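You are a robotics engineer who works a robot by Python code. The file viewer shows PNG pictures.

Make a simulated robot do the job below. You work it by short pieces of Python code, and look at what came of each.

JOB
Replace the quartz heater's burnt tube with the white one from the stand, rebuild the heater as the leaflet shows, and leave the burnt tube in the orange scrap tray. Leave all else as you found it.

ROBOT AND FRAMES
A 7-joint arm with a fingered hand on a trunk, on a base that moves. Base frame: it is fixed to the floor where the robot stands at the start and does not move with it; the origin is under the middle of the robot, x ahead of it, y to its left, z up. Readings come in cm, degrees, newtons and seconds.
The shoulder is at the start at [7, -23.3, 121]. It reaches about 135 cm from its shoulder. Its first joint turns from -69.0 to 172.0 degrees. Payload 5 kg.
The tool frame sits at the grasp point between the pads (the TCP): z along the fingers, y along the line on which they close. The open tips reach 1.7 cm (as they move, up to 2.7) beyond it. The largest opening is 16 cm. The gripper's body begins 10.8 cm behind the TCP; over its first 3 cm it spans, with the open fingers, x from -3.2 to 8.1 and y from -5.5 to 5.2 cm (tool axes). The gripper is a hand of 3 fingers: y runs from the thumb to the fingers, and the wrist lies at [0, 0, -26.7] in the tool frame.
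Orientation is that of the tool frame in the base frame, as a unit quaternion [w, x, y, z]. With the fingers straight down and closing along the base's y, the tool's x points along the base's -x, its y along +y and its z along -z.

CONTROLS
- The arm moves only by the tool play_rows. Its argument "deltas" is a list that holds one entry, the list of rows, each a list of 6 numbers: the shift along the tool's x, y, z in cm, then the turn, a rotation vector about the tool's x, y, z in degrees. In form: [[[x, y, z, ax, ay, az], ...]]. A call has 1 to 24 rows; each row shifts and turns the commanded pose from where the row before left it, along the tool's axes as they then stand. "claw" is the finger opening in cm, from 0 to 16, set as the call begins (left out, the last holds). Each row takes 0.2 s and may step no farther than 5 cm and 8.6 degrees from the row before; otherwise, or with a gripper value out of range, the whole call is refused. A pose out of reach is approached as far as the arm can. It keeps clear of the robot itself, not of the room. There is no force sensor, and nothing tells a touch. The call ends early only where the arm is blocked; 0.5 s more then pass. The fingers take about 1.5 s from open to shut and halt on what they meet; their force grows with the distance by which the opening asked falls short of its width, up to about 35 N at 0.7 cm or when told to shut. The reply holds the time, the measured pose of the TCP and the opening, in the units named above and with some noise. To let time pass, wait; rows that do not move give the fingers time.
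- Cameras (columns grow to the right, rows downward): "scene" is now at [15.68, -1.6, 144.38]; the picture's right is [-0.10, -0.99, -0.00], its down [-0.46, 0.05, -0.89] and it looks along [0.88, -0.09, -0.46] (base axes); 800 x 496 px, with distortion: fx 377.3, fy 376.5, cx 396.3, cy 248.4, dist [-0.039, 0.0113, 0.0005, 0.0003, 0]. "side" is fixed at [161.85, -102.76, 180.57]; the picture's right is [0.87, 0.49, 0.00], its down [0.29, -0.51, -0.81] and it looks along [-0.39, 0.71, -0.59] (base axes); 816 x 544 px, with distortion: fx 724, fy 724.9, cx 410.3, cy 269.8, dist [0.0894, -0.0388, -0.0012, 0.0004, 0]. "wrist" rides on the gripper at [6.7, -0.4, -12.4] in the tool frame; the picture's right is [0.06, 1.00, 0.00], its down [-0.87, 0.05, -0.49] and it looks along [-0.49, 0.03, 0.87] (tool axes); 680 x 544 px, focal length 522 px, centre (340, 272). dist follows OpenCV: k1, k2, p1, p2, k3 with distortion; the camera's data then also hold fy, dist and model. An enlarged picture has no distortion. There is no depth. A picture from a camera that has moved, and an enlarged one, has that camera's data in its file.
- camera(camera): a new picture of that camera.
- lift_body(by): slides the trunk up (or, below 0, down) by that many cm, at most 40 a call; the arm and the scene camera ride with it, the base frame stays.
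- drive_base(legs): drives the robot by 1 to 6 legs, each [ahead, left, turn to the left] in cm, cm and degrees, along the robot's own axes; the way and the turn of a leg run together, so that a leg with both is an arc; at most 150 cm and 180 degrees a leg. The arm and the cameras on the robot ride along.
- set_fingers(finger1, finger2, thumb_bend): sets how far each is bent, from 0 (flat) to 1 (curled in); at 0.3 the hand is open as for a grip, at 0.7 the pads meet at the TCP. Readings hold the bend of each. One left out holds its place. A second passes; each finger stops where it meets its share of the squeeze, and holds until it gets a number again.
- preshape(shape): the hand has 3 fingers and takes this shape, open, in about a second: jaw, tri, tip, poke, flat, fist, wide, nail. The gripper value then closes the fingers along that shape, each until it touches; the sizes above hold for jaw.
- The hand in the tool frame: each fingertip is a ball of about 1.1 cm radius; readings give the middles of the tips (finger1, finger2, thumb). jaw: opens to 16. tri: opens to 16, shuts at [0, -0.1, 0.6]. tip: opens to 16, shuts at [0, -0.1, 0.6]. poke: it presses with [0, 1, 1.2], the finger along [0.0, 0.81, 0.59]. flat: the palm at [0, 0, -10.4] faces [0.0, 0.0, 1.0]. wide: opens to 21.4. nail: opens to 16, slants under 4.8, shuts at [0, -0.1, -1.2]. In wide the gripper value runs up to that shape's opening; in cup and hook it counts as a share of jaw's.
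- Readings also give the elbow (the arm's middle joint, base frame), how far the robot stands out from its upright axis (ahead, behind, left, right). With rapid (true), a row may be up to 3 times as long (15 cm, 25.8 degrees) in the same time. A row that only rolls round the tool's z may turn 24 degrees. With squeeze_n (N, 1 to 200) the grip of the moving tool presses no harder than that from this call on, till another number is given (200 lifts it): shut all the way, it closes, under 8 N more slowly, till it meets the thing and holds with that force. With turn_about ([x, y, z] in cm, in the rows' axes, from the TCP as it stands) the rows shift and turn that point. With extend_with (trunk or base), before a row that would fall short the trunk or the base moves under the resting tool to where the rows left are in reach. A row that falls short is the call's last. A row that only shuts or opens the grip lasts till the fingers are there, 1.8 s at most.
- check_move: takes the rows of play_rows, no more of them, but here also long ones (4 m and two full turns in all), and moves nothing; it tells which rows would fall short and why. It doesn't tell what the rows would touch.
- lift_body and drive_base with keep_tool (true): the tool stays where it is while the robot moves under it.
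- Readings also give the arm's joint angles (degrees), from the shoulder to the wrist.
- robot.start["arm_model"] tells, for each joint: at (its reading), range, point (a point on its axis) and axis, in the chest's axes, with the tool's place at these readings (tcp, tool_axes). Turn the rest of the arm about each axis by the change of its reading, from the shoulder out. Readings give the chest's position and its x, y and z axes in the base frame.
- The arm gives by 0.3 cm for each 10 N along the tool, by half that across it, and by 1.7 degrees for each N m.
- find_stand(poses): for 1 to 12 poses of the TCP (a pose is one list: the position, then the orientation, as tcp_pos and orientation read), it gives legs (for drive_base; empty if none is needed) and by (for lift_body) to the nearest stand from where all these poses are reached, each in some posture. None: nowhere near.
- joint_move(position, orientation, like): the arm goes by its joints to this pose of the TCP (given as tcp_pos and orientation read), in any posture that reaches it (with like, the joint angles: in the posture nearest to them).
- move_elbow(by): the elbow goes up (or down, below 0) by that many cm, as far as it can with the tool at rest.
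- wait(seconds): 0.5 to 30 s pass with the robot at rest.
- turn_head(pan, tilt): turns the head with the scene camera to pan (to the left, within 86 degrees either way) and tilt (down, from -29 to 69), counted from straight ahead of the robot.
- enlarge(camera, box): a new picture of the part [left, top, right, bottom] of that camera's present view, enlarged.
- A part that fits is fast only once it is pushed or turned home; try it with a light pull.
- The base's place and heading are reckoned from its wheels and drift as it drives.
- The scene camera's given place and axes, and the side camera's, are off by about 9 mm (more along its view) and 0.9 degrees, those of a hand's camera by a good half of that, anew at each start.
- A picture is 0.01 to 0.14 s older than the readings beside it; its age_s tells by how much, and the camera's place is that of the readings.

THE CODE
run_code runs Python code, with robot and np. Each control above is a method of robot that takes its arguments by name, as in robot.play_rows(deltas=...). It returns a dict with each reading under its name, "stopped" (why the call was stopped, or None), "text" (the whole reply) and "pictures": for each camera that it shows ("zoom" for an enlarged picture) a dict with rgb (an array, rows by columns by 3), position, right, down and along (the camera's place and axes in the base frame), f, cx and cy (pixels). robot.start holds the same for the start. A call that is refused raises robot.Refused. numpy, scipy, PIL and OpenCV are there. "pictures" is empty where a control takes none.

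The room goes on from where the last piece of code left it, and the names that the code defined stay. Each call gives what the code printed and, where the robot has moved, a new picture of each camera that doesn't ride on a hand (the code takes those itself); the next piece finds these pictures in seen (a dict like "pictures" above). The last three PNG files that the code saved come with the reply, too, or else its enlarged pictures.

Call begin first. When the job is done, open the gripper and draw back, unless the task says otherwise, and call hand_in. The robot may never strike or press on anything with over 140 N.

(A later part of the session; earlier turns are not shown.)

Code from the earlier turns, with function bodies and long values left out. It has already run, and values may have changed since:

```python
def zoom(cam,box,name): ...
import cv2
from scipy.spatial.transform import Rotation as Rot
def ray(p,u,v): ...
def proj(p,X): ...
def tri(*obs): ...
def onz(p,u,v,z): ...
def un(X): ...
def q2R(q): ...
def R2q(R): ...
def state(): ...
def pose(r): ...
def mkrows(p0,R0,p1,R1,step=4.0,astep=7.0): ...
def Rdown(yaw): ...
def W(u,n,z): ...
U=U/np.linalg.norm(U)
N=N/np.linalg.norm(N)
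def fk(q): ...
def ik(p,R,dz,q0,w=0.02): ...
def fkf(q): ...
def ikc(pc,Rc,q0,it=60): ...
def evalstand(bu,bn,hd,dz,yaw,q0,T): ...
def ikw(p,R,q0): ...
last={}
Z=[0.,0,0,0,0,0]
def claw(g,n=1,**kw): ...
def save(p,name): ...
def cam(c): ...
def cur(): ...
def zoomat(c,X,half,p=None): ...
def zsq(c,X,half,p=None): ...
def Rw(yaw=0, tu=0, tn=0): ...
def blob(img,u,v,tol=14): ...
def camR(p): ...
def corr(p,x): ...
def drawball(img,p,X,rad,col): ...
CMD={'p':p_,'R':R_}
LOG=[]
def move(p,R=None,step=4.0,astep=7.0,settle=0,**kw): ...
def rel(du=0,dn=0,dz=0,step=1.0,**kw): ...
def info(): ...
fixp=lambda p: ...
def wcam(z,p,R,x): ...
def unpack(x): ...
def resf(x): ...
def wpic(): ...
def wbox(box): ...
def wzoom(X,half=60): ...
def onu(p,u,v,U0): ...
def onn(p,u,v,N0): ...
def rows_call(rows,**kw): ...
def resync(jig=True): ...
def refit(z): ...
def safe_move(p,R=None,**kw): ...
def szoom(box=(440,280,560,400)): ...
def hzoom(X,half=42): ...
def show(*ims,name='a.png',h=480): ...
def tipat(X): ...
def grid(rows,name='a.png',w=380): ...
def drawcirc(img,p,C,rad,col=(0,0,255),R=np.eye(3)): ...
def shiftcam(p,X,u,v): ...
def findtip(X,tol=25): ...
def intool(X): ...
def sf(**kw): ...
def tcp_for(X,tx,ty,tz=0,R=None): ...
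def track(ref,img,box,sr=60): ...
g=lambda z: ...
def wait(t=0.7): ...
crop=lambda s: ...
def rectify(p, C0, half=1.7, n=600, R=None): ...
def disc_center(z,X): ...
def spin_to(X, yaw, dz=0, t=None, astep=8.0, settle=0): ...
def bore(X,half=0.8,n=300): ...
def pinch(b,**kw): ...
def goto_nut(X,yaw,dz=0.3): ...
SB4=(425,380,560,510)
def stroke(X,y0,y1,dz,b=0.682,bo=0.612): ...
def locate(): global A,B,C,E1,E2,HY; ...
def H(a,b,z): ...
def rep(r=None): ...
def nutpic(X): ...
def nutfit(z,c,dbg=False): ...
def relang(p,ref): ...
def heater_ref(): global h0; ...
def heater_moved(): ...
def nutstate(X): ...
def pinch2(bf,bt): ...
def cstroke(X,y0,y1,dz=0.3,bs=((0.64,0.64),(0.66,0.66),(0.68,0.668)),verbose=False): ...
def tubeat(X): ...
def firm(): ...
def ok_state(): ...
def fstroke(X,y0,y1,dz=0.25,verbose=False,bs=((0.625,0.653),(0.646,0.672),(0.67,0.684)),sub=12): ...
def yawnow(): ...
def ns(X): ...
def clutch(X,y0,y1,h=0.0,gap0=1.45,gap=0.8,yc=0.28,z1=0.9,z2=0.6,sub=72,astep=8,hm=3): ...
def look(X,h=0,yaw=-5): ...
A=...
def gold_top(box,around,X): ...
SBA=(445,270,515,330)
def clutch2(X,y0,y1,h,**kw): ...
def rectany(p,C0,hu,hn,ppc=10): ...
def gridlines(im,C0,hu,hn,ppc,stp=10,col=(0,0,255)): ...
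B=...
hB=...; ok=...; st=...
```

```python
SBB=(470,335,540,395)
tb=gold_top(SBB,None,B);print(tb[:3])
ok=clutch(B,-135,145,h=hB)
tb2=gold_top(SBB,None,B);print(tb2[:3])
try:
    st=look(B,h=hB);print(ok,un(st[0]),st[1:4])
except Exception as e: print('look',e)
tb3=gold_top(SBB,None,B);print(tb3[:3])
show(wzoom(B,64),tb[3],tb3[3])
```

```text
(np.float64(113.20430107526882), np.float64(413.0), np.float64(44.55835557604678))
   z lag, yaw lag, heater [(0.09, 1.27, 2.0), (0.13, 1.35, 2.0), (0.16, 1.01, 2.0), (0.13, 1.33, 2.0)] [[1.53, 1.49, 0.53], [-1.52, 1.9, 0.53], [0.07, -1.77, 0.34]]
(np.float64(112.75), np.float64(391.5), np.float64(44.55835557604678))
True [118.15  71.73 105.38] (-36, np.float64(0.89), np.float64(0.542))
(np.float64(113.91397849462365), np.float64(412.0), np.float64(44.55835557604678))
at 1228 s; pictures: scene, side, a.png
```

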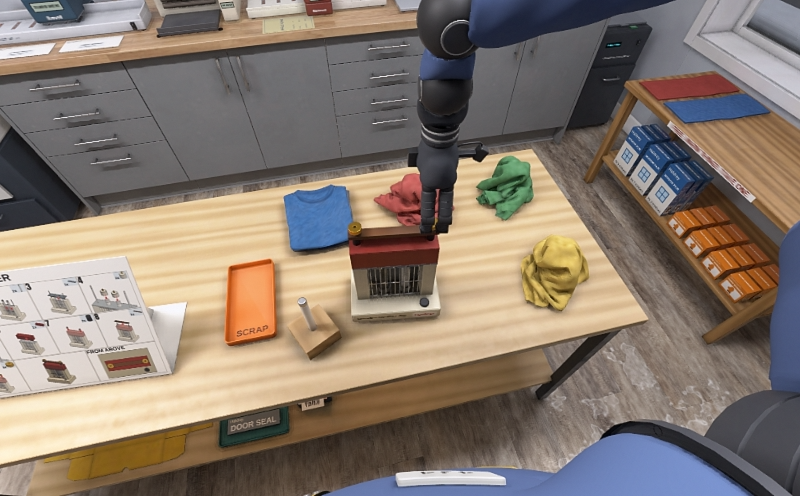

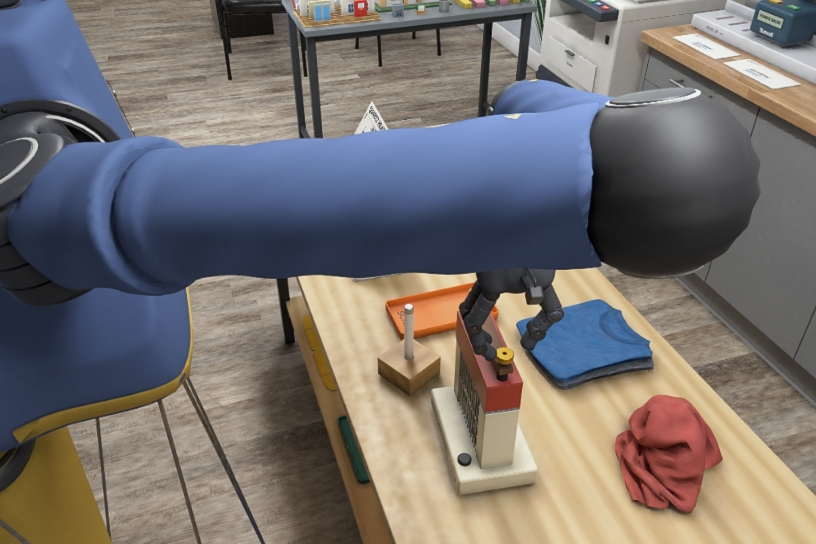

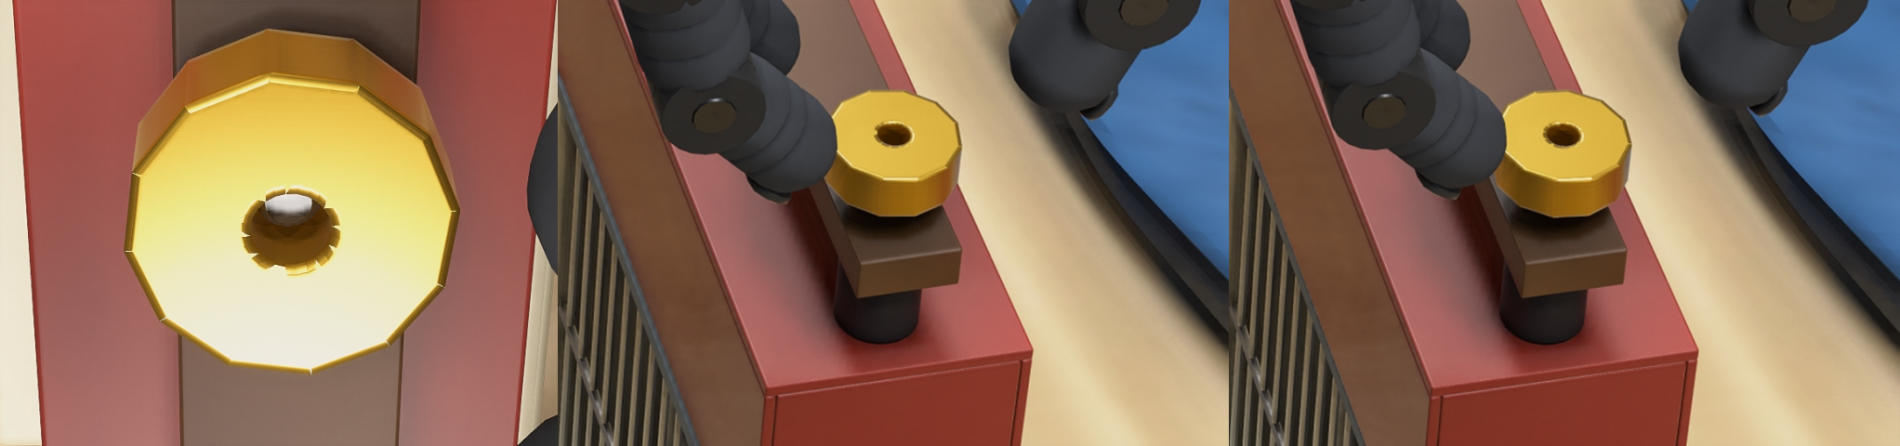

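```python
rel(dz=3)
safe_move(W(134,62,111),Rw(0),settle=1)
r=robot.move_elbow(by=8);last['r']=r;print(r['joint angles'],r['elbow'],un(pose(r)[0]-CMD['p']))
claw(2.1,2)
safe_move(W(134,62,81.5),settle=2);info()
def touch(z0,z1,dz=0.15,thr=0.3,n=2):
    out=[]
    for z in np.arange(z0,z1,-dz):
        move(np.r_[CMD['p'][:2],z],settle=0);e=[LOG[-1][2]]
        for k in range(n-1): rows_call([Z]);e.append(LOG[-1][2])
        out.append((round(float(z),2),round(float(np.mean(e)),2)))
        if np.mean(e)>thr: break
    return out
o=touch(80.0,77.3);print(o);rep()
s=szoom((490,450,650,544)) 
show(wpic(),cam('side'),hzoom(CMD['p'],30))
```

```text
[133.4, 56.3, -139.6, 136.5, -66.5, 7.4, -20.7] [153.02, -80.58, 163.86] [-0.05  0.68 -0.05]
t 1236.3 cmd [134.   62.   81.5] err [ 0.08  0.75 -0.18] [-0.21 -0.08  1.35] gap 2.09 tips [[1.52, 2.11, 0.6], [-1.57, 1.99, 0.59], [0.0, -2.22, 0.53]]
[(80.0, -0.19), (79.85, -0.14), (79.7, -0.18), (79.55, -0.08), (79.4, -0.13), (79.25, -0.13), (79.1, -0.24), (78.95, -0.09), (78.8, 0.03), (78.65, 0.18), (78.5, 0.31)]
1245.6 z 78.50 [0.65, 0.65, 0.64] 2.18 [[1.57, 2.03, 0.59], [-1.5, 2.06, 0.62], [0.0, -2.22, 0.53]] [-0.04  0.92  0.31] [ 0.26 -0.02  1.35]
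at 1246 s; pictures: scene, side, a.png
```

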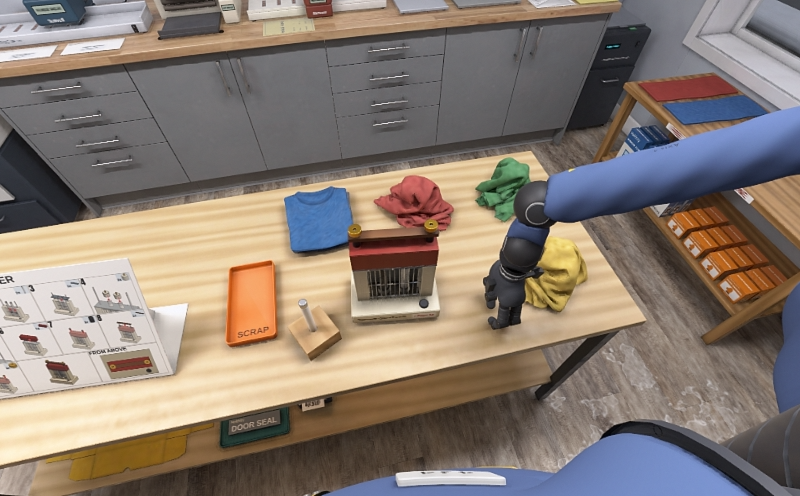

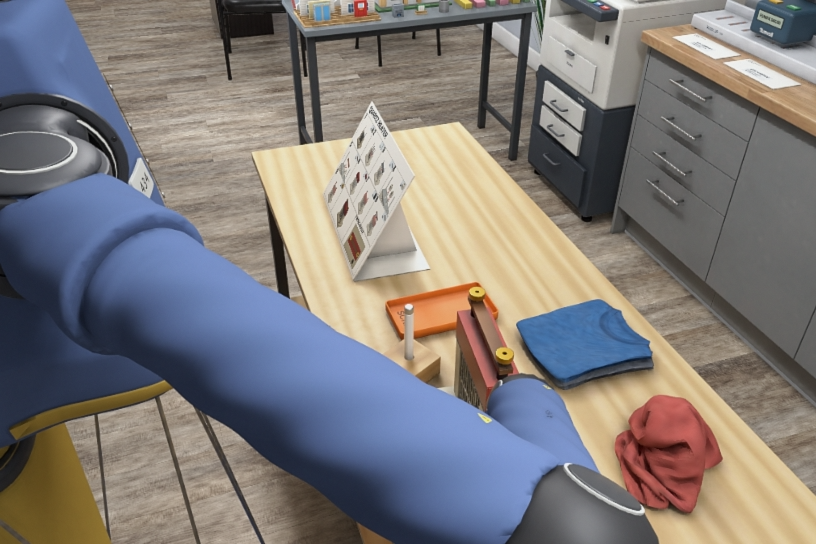

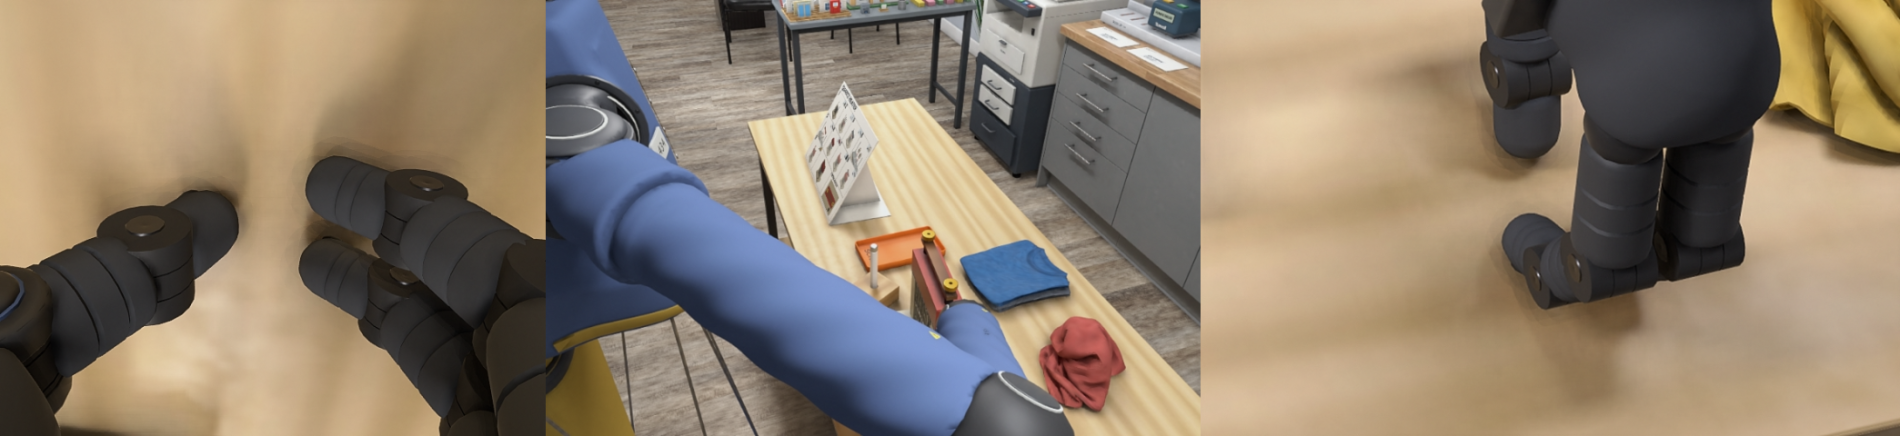

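```python
rel(dz=3);move(W(134,62,112),settle=1)
print(last['r']['joint angles'],last['r']['elbow'])
r=robot.move_elbow(by=-8);last['r']=r;print(r['joint angles'],r['elbow'],un(pose(r)[0]-CMD['p']))
def R2q(R):
    x,y,z,w=Rot.from_matrix(R).as_quat();return [float(w),float(x),float(y),float(z)]
def anchor(p=None,R=None):
    p=CMD['p'] if p is None else p;R=CMD['R'] if R is None else R
    r=robot.joint_move(position=[float(x) for x in p],orientation=R2q(R),like=last['r']['joint angles']);last['r']=r
    CMD['p']=np.array(p,float);CMD['R']=R.copy();LOG.clear()
    for k in range(6): rows_call([Z])
    m=np.mean(LOG,0);print('anchor',un(m[:3]),un(m[3:]),r['joint angles'])
anchor(W(134,62,113),Rw(0))
show(cam('side'))
```

```text
[114.2, 63.8, -112.1, 136.4, -82.7, 6.9, -21.3] [155.3, -83.22, 153.41]
[112.5, 64.1, -110.3, 136.4, -83.4, 6.6, -21.3] [155.56, -83.06, 153.01] [-0.02  0.7  -0.27]
anchor [-0.02 -0.06  0.02] [-0.04  0.11  0.01] [120.6, 63.3, -117.9, 137.6, -80.3, 8.7, -19.3]
at 1253 s; pictures: scene, side, a.png
```

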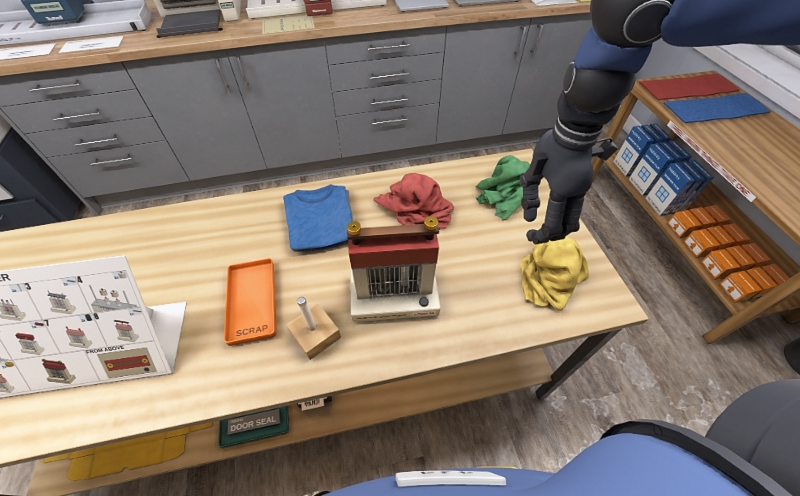

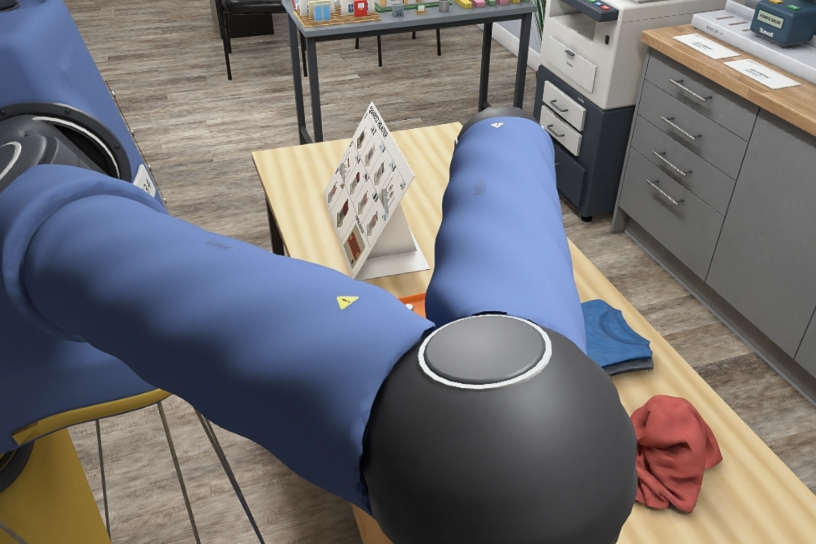

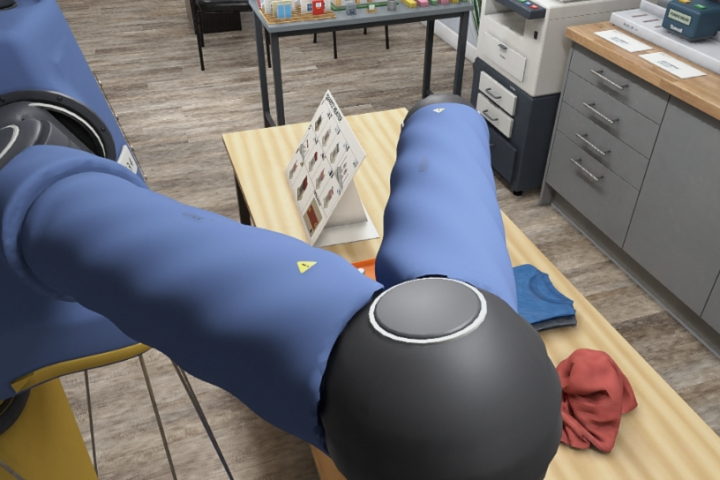

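```python
safe_move(W(110,57,113));safe_move(W(72,59,113));safe_move(W(72,59,83),settle=1);info();print(last['r']['joint angles'])
claw(2.1,2)
o=touch(79.6,77.3);print('jaw',o);rep()
bx=proj(cam('side'),W(72,59,78));bx=(int(bx[0]-35),int(bx[1]-35),int(bx[0]+35),int(bx[1]+20));s1=szoom(bx)
move(W(72,59,82))
r=robot.preshape(shape='nail');last['r']=r;claw(3.8,8);rep()
o=touch(79.2,75.8);print('nail',o);rep()
s2=szoom(bx);w=wpic();hz=hzoom(CMD['p'],25)
move(W(72,59,82))
grid([[g(s1),g(s2)],[g(w),g(hz)]],w=800)
```

```text
t 1261.0 cmd [72. 59. 83.] err [ 0.01 -0.07 -0.09] [-0.11 -0.04  0.01] gap 2.19 tips [[1.52, 2.17, 0.69], [-1.5, 2.06, 0.62], [0.07, -2.18, 0.52]]
[87.9, -12.4, -118.7, 100.7, -62.6, -7.2, 20.9]
jaw [(79.6, -0.11), (79.45, -0.05), (79.3, -0.05), (79.15, -0.1), (79.0, -0.18), (78.85, -0.02), (78.7, 0.1), (78.55, 0.24), (78.4, 0.4)]
1269.7 z 78.40 [0.65, 0.65, 0.64] 2.18 [[1.54, 2.03, 0.61], [-1.5, 2.06, 0.62], [0.0, -2.23, 0.47]] [-0.01  0.16  0.42] [0.11 0.04 0.01]
1275.4 z 82.00 [0.65, 0.65, 0.51] 3.74 [[1.62, 2.93, -1.19], [-1.53, 2.94, -1.22], [0.0, -3.08, -1.26]] [-0.08 -0.06  0.02] [-0.11 -0.04  0.01]
nail [(79.2, 0.0), (79.05, -0.01), (78.9, 0.1), (78.75, -0.07), (78.6, -0.11), (78.45, 0.0), (78.3, 0.02), (78.15, 0.0), (78.0, -0.02), (77.85, -0.02), (77.7, 0.06), (77.55, -0.01), (77.4, 0.04), (77.25, -0.03), (77.1, 0.03), (76.95, 0.09), (76.8, 0.1), (76.65, 0.23), (76.5, 0.36)]
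1291.8 z 76.50 [0.65, 0.65, 0.51] 3.78 [[1.62, 2.93, -1.19], [-1.52, 2.9, -1.2], [0.03, -3.14, -1.35]] [-0.05 -0.07  0.37] [-0.08  0.21  0.01]
at 1293 s; pictures: scene, side, a.png
```

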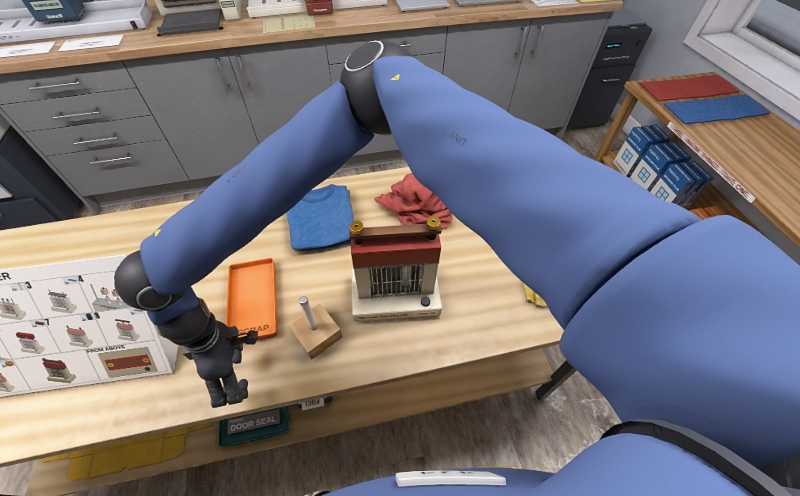

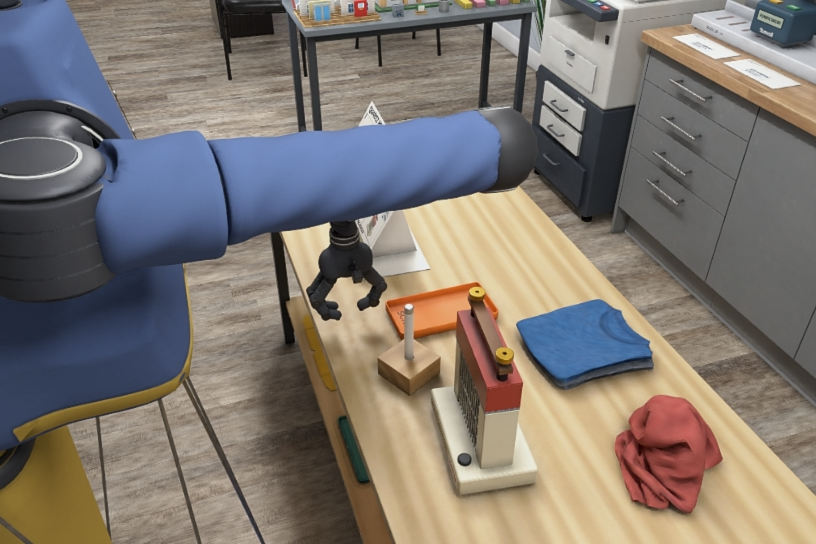

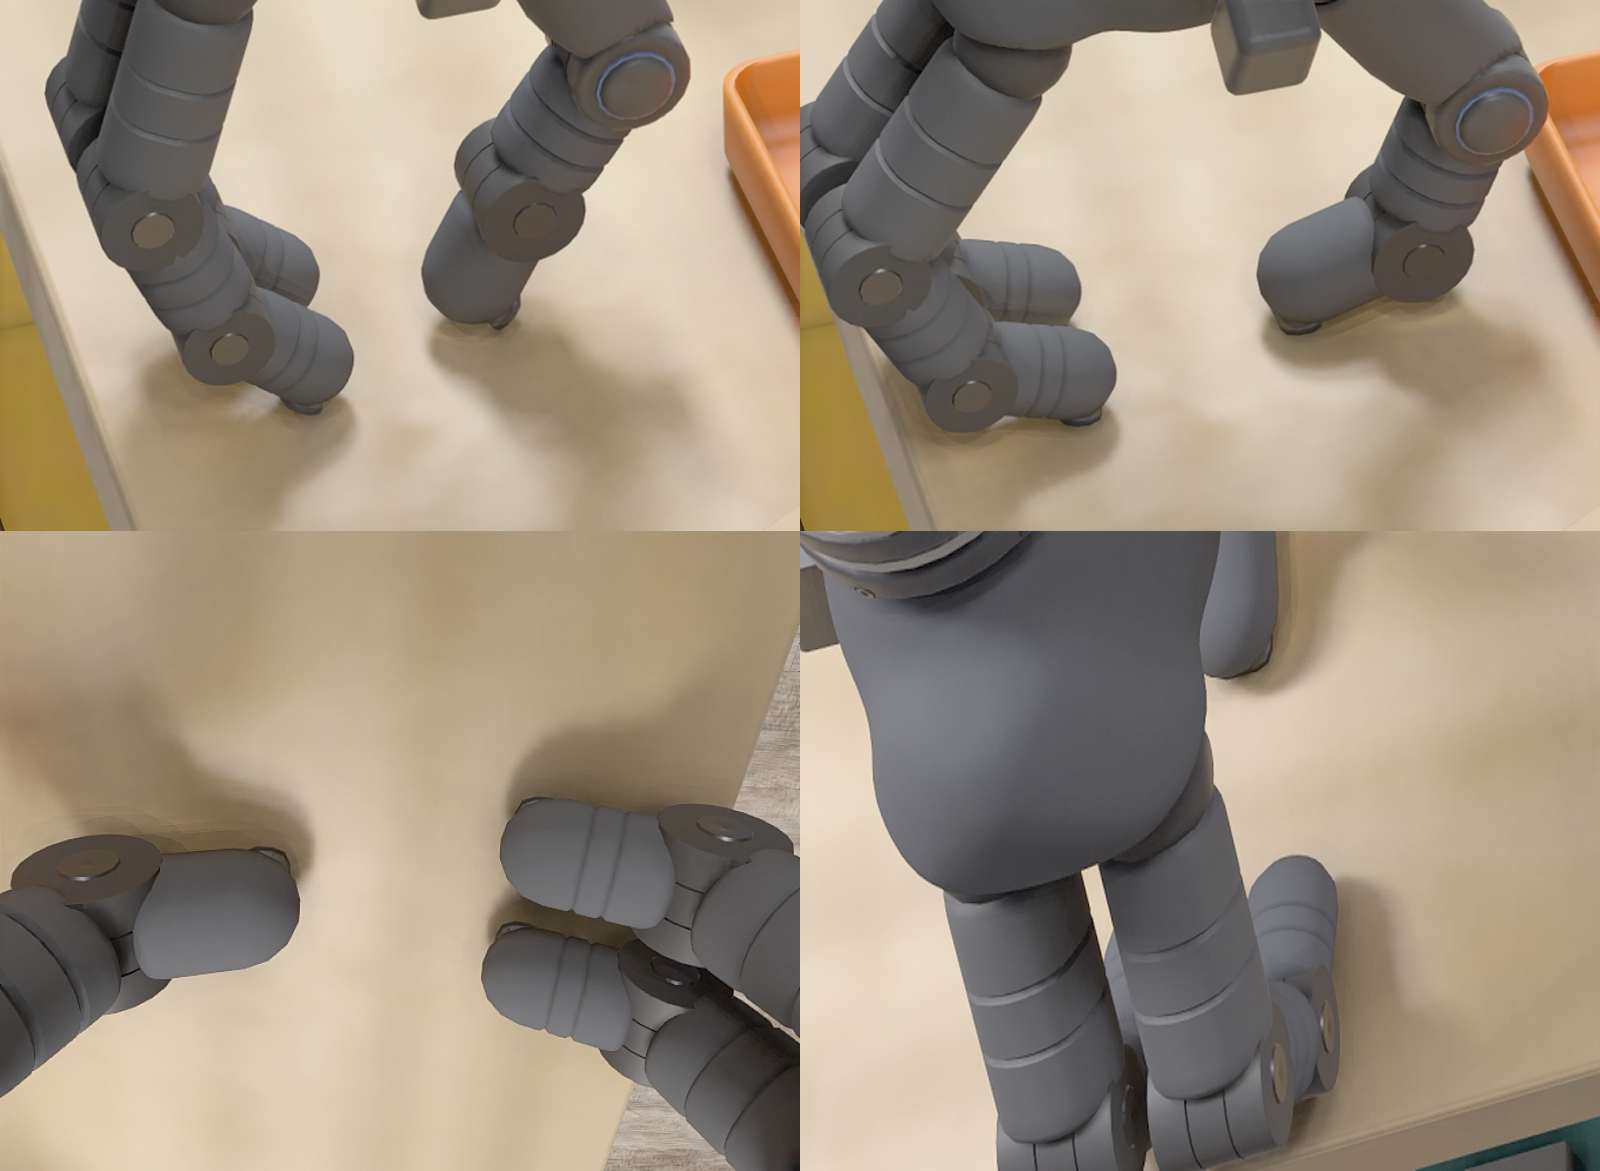

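```python
ZT=76.87
def fitcirc(z,C,r0,r1,pol=0,half=None,n=500,it=3,chan=None,arc=None,dbg=None):
    # fit a level circle (radius between r0 and r1) around C in picture z; pol=+1: brighter outside
    half=half or r1*1.35;im=rectify(z,C,half,n);s=(n-1)/2/half
    f=im.astype(np.float32);f=cv2.GaussianBlur(f if chan is None else chan(f),(0,0),1.5)
    th=np.radians(np.arange(0,360,3.) if arc is None else arc);cx=cy=(n-1)/2;rr=np.arange(r0,r1,0.5/s)
    for k in range(it):
        P=cv2.remap(f,(cx+np.outer(np.cos(th),rr)*s).astype(np.float32),(cy-np.outer(np.sin(th),rr)*s).astype(np.float32),cv2.INTER_LINEAR)
        D=np.gradient(P,axis=1)
        if D.ndim==3: D=np.linalg.norm(D,axis=2) if pol==0 else pol*D.sum(2)
        else: D=np.abs(D) if pol==0 else pol*D
        re=rr[D.argmax(1)];M=np.stack([np.ones_like(th),np.cos(th),np.sin(th)],1);best=None;rs=np.random.RandomState(0)
        for j in range(200):
            i=rs.choice(len(th),3,replace=False)
            if abs(np.linalg.det(M[i]))<0.2: continue
            co=np.linalg.solve(M[i],re[i]);ok=np.abs(M@co-re)<0.025+0.012*r1
            if best is None or ok.sum()>best.sum(): best=ok
        co=np.linalg.lstsq(M[best],re[best],rcond=None)[0];cx+=co[1]*s;cy-=co[2]*s
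    X=C+(cx-(n-1)/2)/s*U-(cy-(n-1)/2)/s*N
    im=im.copy();cv2.circle(im,(int(cx*16),int(cy*16)),int(co[0]*s*16),(0,0,255),1,cv2.LINE_AA,4);cv2.drawMarker(im,(int(cx),int(cy)),(0,0,255),0,12,1)
    return X,round(float(co[0]),3),round(float(best.mean()),2),im
def nutc(X):
    z=wzoom(X,72);c,r,q,im=fitcirc(z,X,0.2,0.75,pol=1,half=1.9)
    if np.linalg.norm(c-X)>0.15: c,r,q,im=fitcirc(z,c,0.25,0.55,pol=1,half=1.9)
    return c,r,q,im
robot.preshape(shape='jaw');claw(4,3)
safe_move(W(72,59,112));R=Rw(HY)
NA=A+[0,0,0.475]
safe_move(tcp_for(NA,0,0.28,4,R),R,settle=2);anchor()
w=wzoom(NA,100);show(w,nutc(NA)[3]);print(un(nutc(NA)[0]),un(NA),nutc(NA)[1:3])
```

```text
anchor [-0.16  0.03  0.03] [-0.03  0.11 -0.02] [109.2, 24.5, -110.8, 118.8, -70.8, 9.1, 9.2]
[102.63  74.3  105.85] [102.58  73.99 105.85] (0.396, 0.78)
at 1305 s; pictures: scene, side, a.png
```

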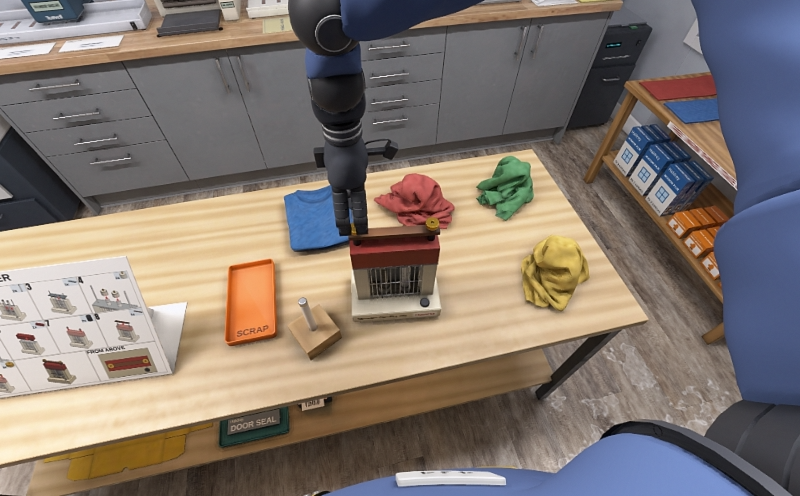

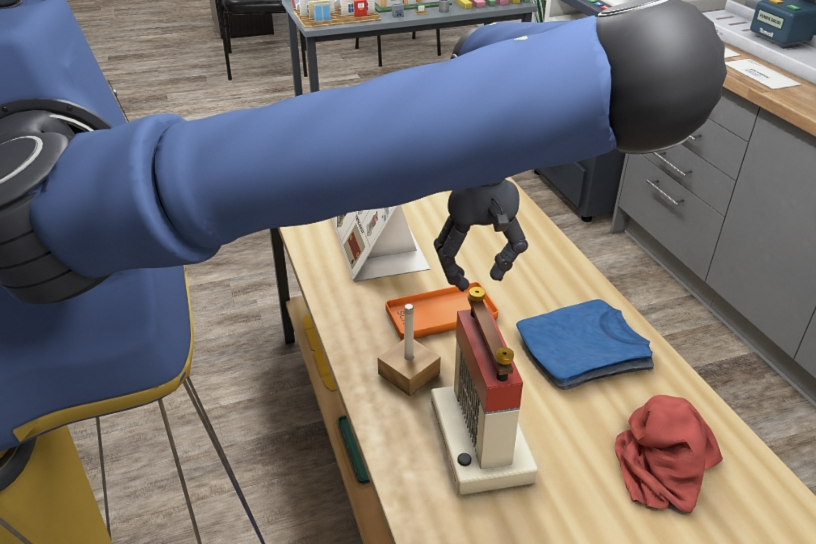

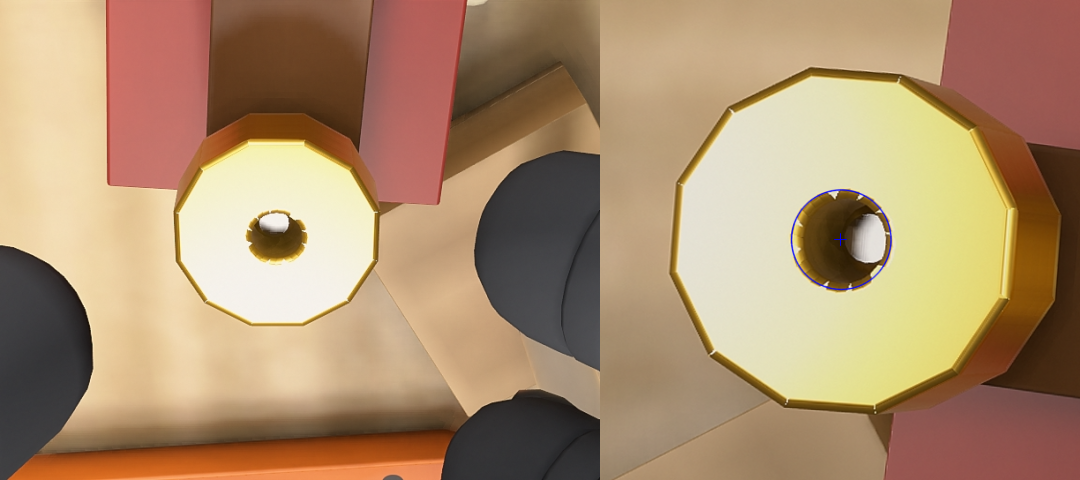

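```python
NA=nutc(NA)[0]
move(tcp_for(NA,0,0.28,0.45),step=0.9,settle=2);NA=nutc(NA)[0];print(intool(NA))
move(tcp_for(NA,0,0.28,0.45),settle=1);heater_ref()
ta=gold_top(SBA,None,A)
for gp in (2.45,2.1,1.75):
    claw(gp,3);rep()
c=nutc(NA);print('in tool',intool(c[0]),c[1:3],heater_moved())
rel(dz=0.3,step=0.15,settle=2);rep()
c2=nutc(NA+[0,0,0.3]);print('in tool',intool(c2[0]),c2[1:3],heater_moved())
show(g(szoom(SBA)),c[3],c2[3])
```

```text
[-0.02  0.32  0.45]
1308.1 z 106.30 [0.64, 0.64, 0.64] 2.31 [[1.49, 2.29, 0.66], [-1.54, 2.3, 0.66], [0.0, -2.37, 0.43]] [-0.06  0.06 -0.03] [-0.03  0.11 -0.02]
1309.2 z 106.30 [0.64, 0.65, 0.65] 1.99 [[1.52, 2.14, 0.71], [-1.51, 2.06, 0.71], [-0.01, -2.28, 0.49]] [-0.07  0.06 -0.02] [-0.03  0.11 -0.02]
1310.3 z 106.30 [0.66, 0.66, 0.65] 1.86 [[1.45, 1.94, 0.62], [-1.5, 1.93, 0.52], [0.03, -1.99, 0.38]] [-0.07  0.06 -0.04] [-0.03  0.11 -0.02]
in tool [-0.03  0.29  0.45] (0.401, 0.87) 0
1311.6 z 106.60 [0.65, 0.66, 0.65] 1.87 [[1.46, 2.03, 0.6], [-1.5, 1.93, 0.52], [0.03, -2.24, 0.5]] [0.01 0.09 0.01] [-0.03  0.11 -0.02]
in tool [0.01 0.22 0.45] (0.401, 0.87) 0
at 1312 s; pictures: scene, side, a.png
```

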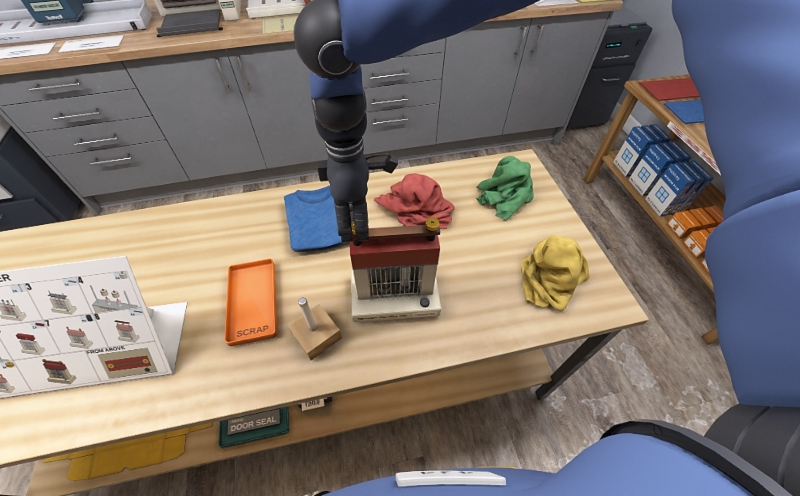

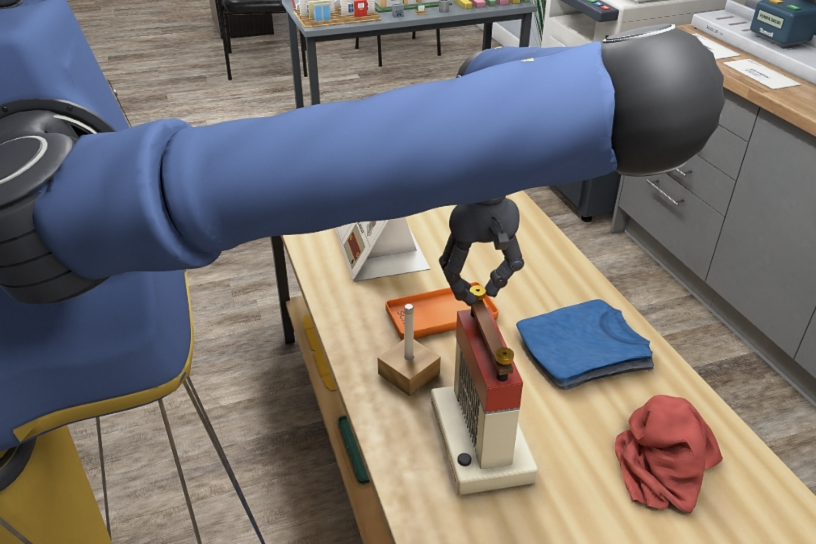

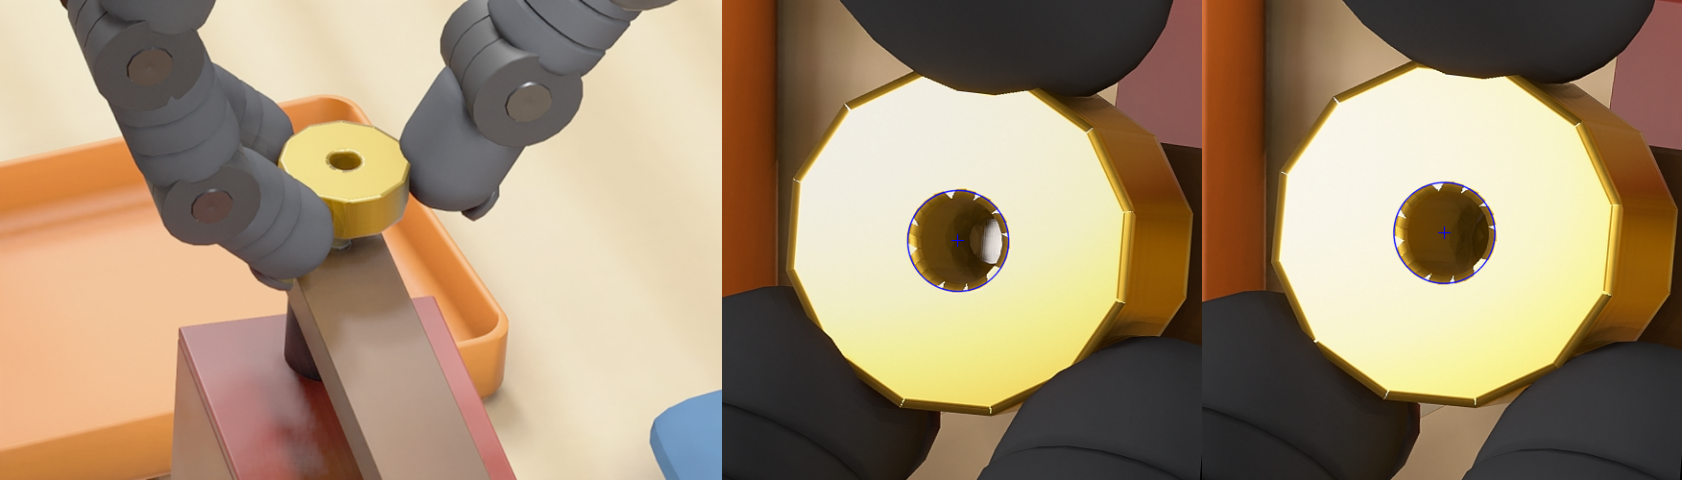

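```python
rel(dz=1.5,step=0.3,settle=1)
def heldnut(tz=0.45):
    X=CMD['p']+CMD['R']@np.array([0,0.25,tz]);c=nutc(X);print('nut in tool',intool(c[0]),c[1:3]);return c
c=heldnut();s1=szoom(SBA)
move(np.r_[CMD['p'][:2],111],step=1.5)
PA=W(66.5,60.5,ZT+1.5)
R=Rw(0);p=tcp_for(PA,0,0.22,0,R)
safe_move(np.r_[p[:2],111],R,step=3);safe_move(np.r_[p[:2],80.5],R,step=3,settle=1);c2=heldnut();info()
def sbox(X,h=30):
    u,v=proj(cam('side'),X);u=np.clip(u,1.25*h,816-1.25*h);v=np.clip(v,h,544-h);return szoom((int(u-1.25*h),int(v-h),int(u+1.25*h),int(v+h)))
show(s1,c[3],c2[3],g(sbox(PA)))
```

```text
nut in tool [-0.    0.22  0.45] (0.396, 0.84)
nut in tool [0.05 0.23 0.45] (0.397, 0.88)
t 1320.8 cmd [66.5  60.72 80.5 ] err [-0.12  0.06  0.02] [ 0.07  0.15 -0.1 ] gap 1.89 tips [[1.48, 1.98, 0.6], [-1.5, 1.93, 0.52], [0.02, -2.11, 0.51]]
at 1321 s; pictures: scene, side, a.png
```

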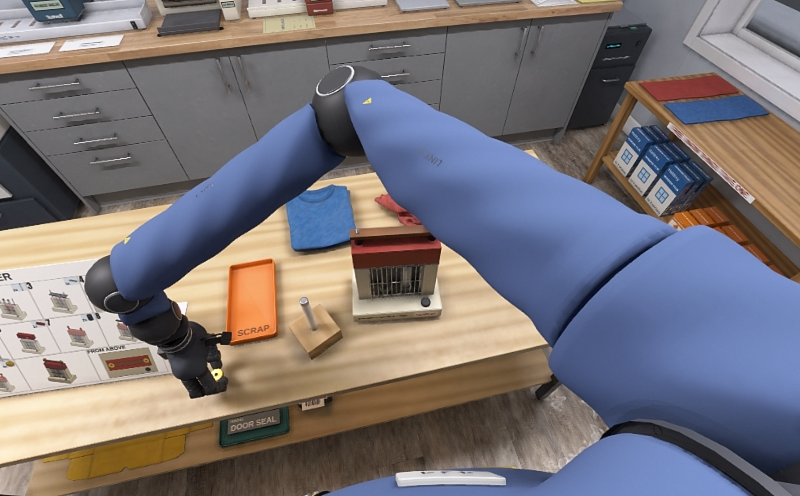

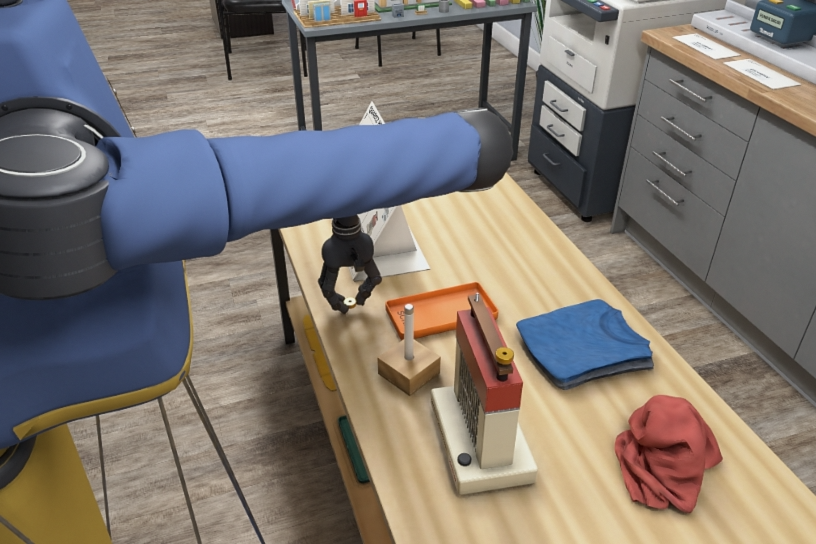

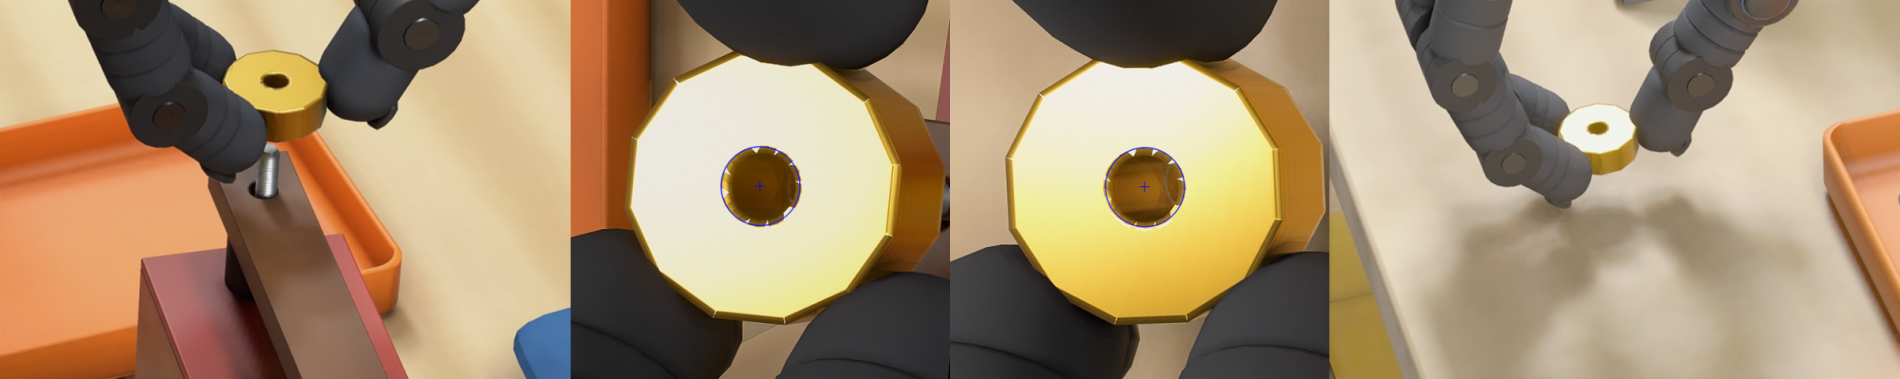

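```python
move(np.r_[CMD['p'][:2],79.1],step=0.5);o=touch(78.95,78.6,dz=0.1,thr=0.12);print(o)
c=heldnut();s1=sbox(PA,22)
claw(2.1,2);claw(2.6,2);claw(4,2);s2=sbox(PA,22)
c2=nutc(PA);print(un(c2[0]),c2[1:3])
rel(dz=3,step=1,settle=1);c3=nutc(PA);print(un(c3[0]),c3[1:3])
show(g(s1),g(s2),c2[3],g(sbox(PA,22)))
```

```text
[(78.95, 0.07), (78.85, 0.14)]
nut in tool [0.07 0.25 0.45] (0.393, 0.91)
[66.53 60.3  78.37] (0.255, 0.38)
[66.86 60.29 78.37] (0.394, 0.87)
at 1329 s; pictures: scene, side, a.png
```

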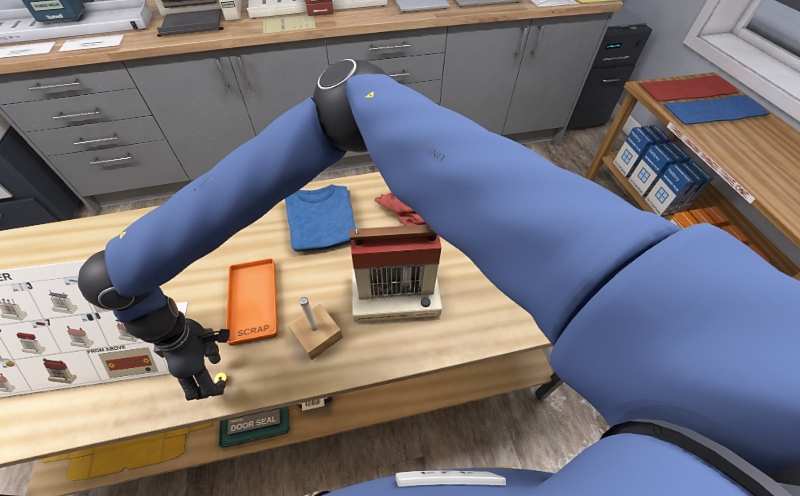

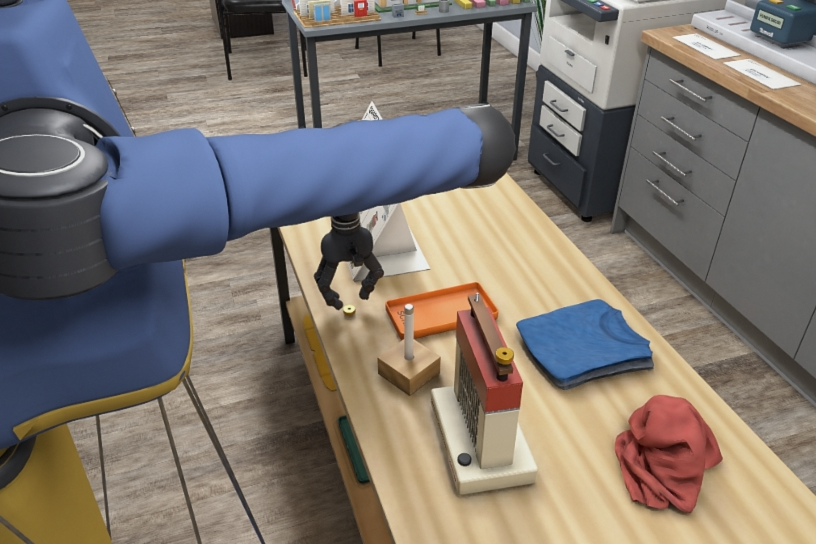

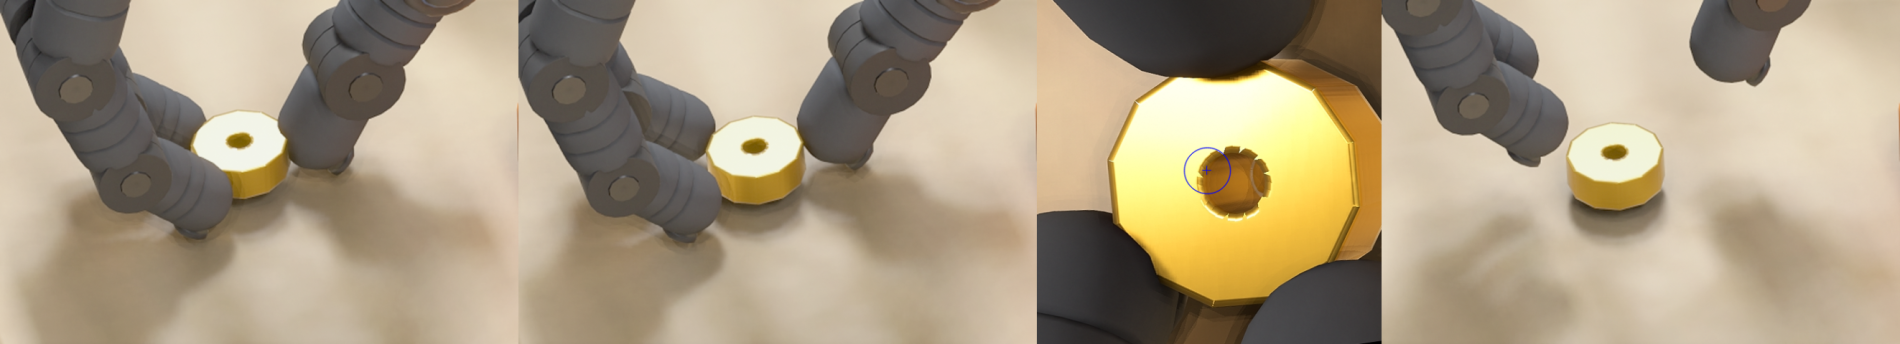

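```python
def hough(z,C,r,search=1.0,pol=1,n=300,chan=None,arc=None):
    half=r+search+0.1;im=rectify(z,C,half,n);s=(n-1)/2/half
    f=im.astype(np.float32);f=f.sum(2) if chan is None else chan(f);f=cv2.GaussianBlur(f,(0,0),max(1.0,0.03*s))
    gx=cv2.Sobel(f,cv2.CV_32F,1,0);gy=cv2.Sobel(f,cv2.CV_32F,0,1);m=np.hypot(gx,gy);k=1/(m+np.percentile(m,80)+1e-6);gx*=k;gy*=k
    acc=np.zeros((n,n),np.float32);Y,Xg=np.mgrid[0:n,0:n].astype(np.float32)
    for t in np.radians(np.arange(0,360,6.) if arc is None else arc):
        c,sn=np.cos(t),-np.sin(t);d=gx*c+gy*sn;d=np.abs(d) if pol==0 else d*pol
        acc+=cv2.remap(d.astype(np.float32),Xg+np.float32(r*s*c),Y+np.float32(r*s*sn),cv2.INTER_LINEAR)
    acc[np.hypot(Xg-(n-1)/2,Y-(n-1)/2)>search*s]=-1e9
    y,x=np.unravel_index(acc.argmax(),acc.shape)
    return C+(x-(n-1)/2)/s*U-(y-(n-1)/2)/s*N
def nutc(X,search=0.8):
    z=wzoom(X,80);c=hough(z,X,0.385,search,1)
    c,r,q,im=fitcirc(z,c,0.28,0.5,pol=1,half=1.9);last['z']=z
    return c,r,q,im
def tri_obs(X,fn,yaws=(0,-70,70),dz=4,t=(0,0,0)):
    obs=[];ims=[]
    for y in yaws:
        R=Rw(y);move(tcp_for(X,t[0],t[1],dz,R),R,settle=3);c=fn(X);u,v=proj(last['z'],c[0]);obs.append((last['z'],u,v));ims.append(c[3]);print(y,un(c[0]),c[1:3])
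    P,res=tri(*obs);print('tri',un(P),res);return P,ims
PA,ims=tri_obs(c3[0],nutc,(0,-60,60),3.5)
show(*ims)
```

```text
0 [66.8  60.25 78.37] (0.395, 0.86)
-60 [66.79 60.24 78.37] (0.388, 0.9)
60 [66.74 60.31 78.37] (0.389, 0.72)
tri [66.75 60.26 78.27] [0.02, 0.02, 0.03]
at 1336 s; pictures: scene, side, a.png
```

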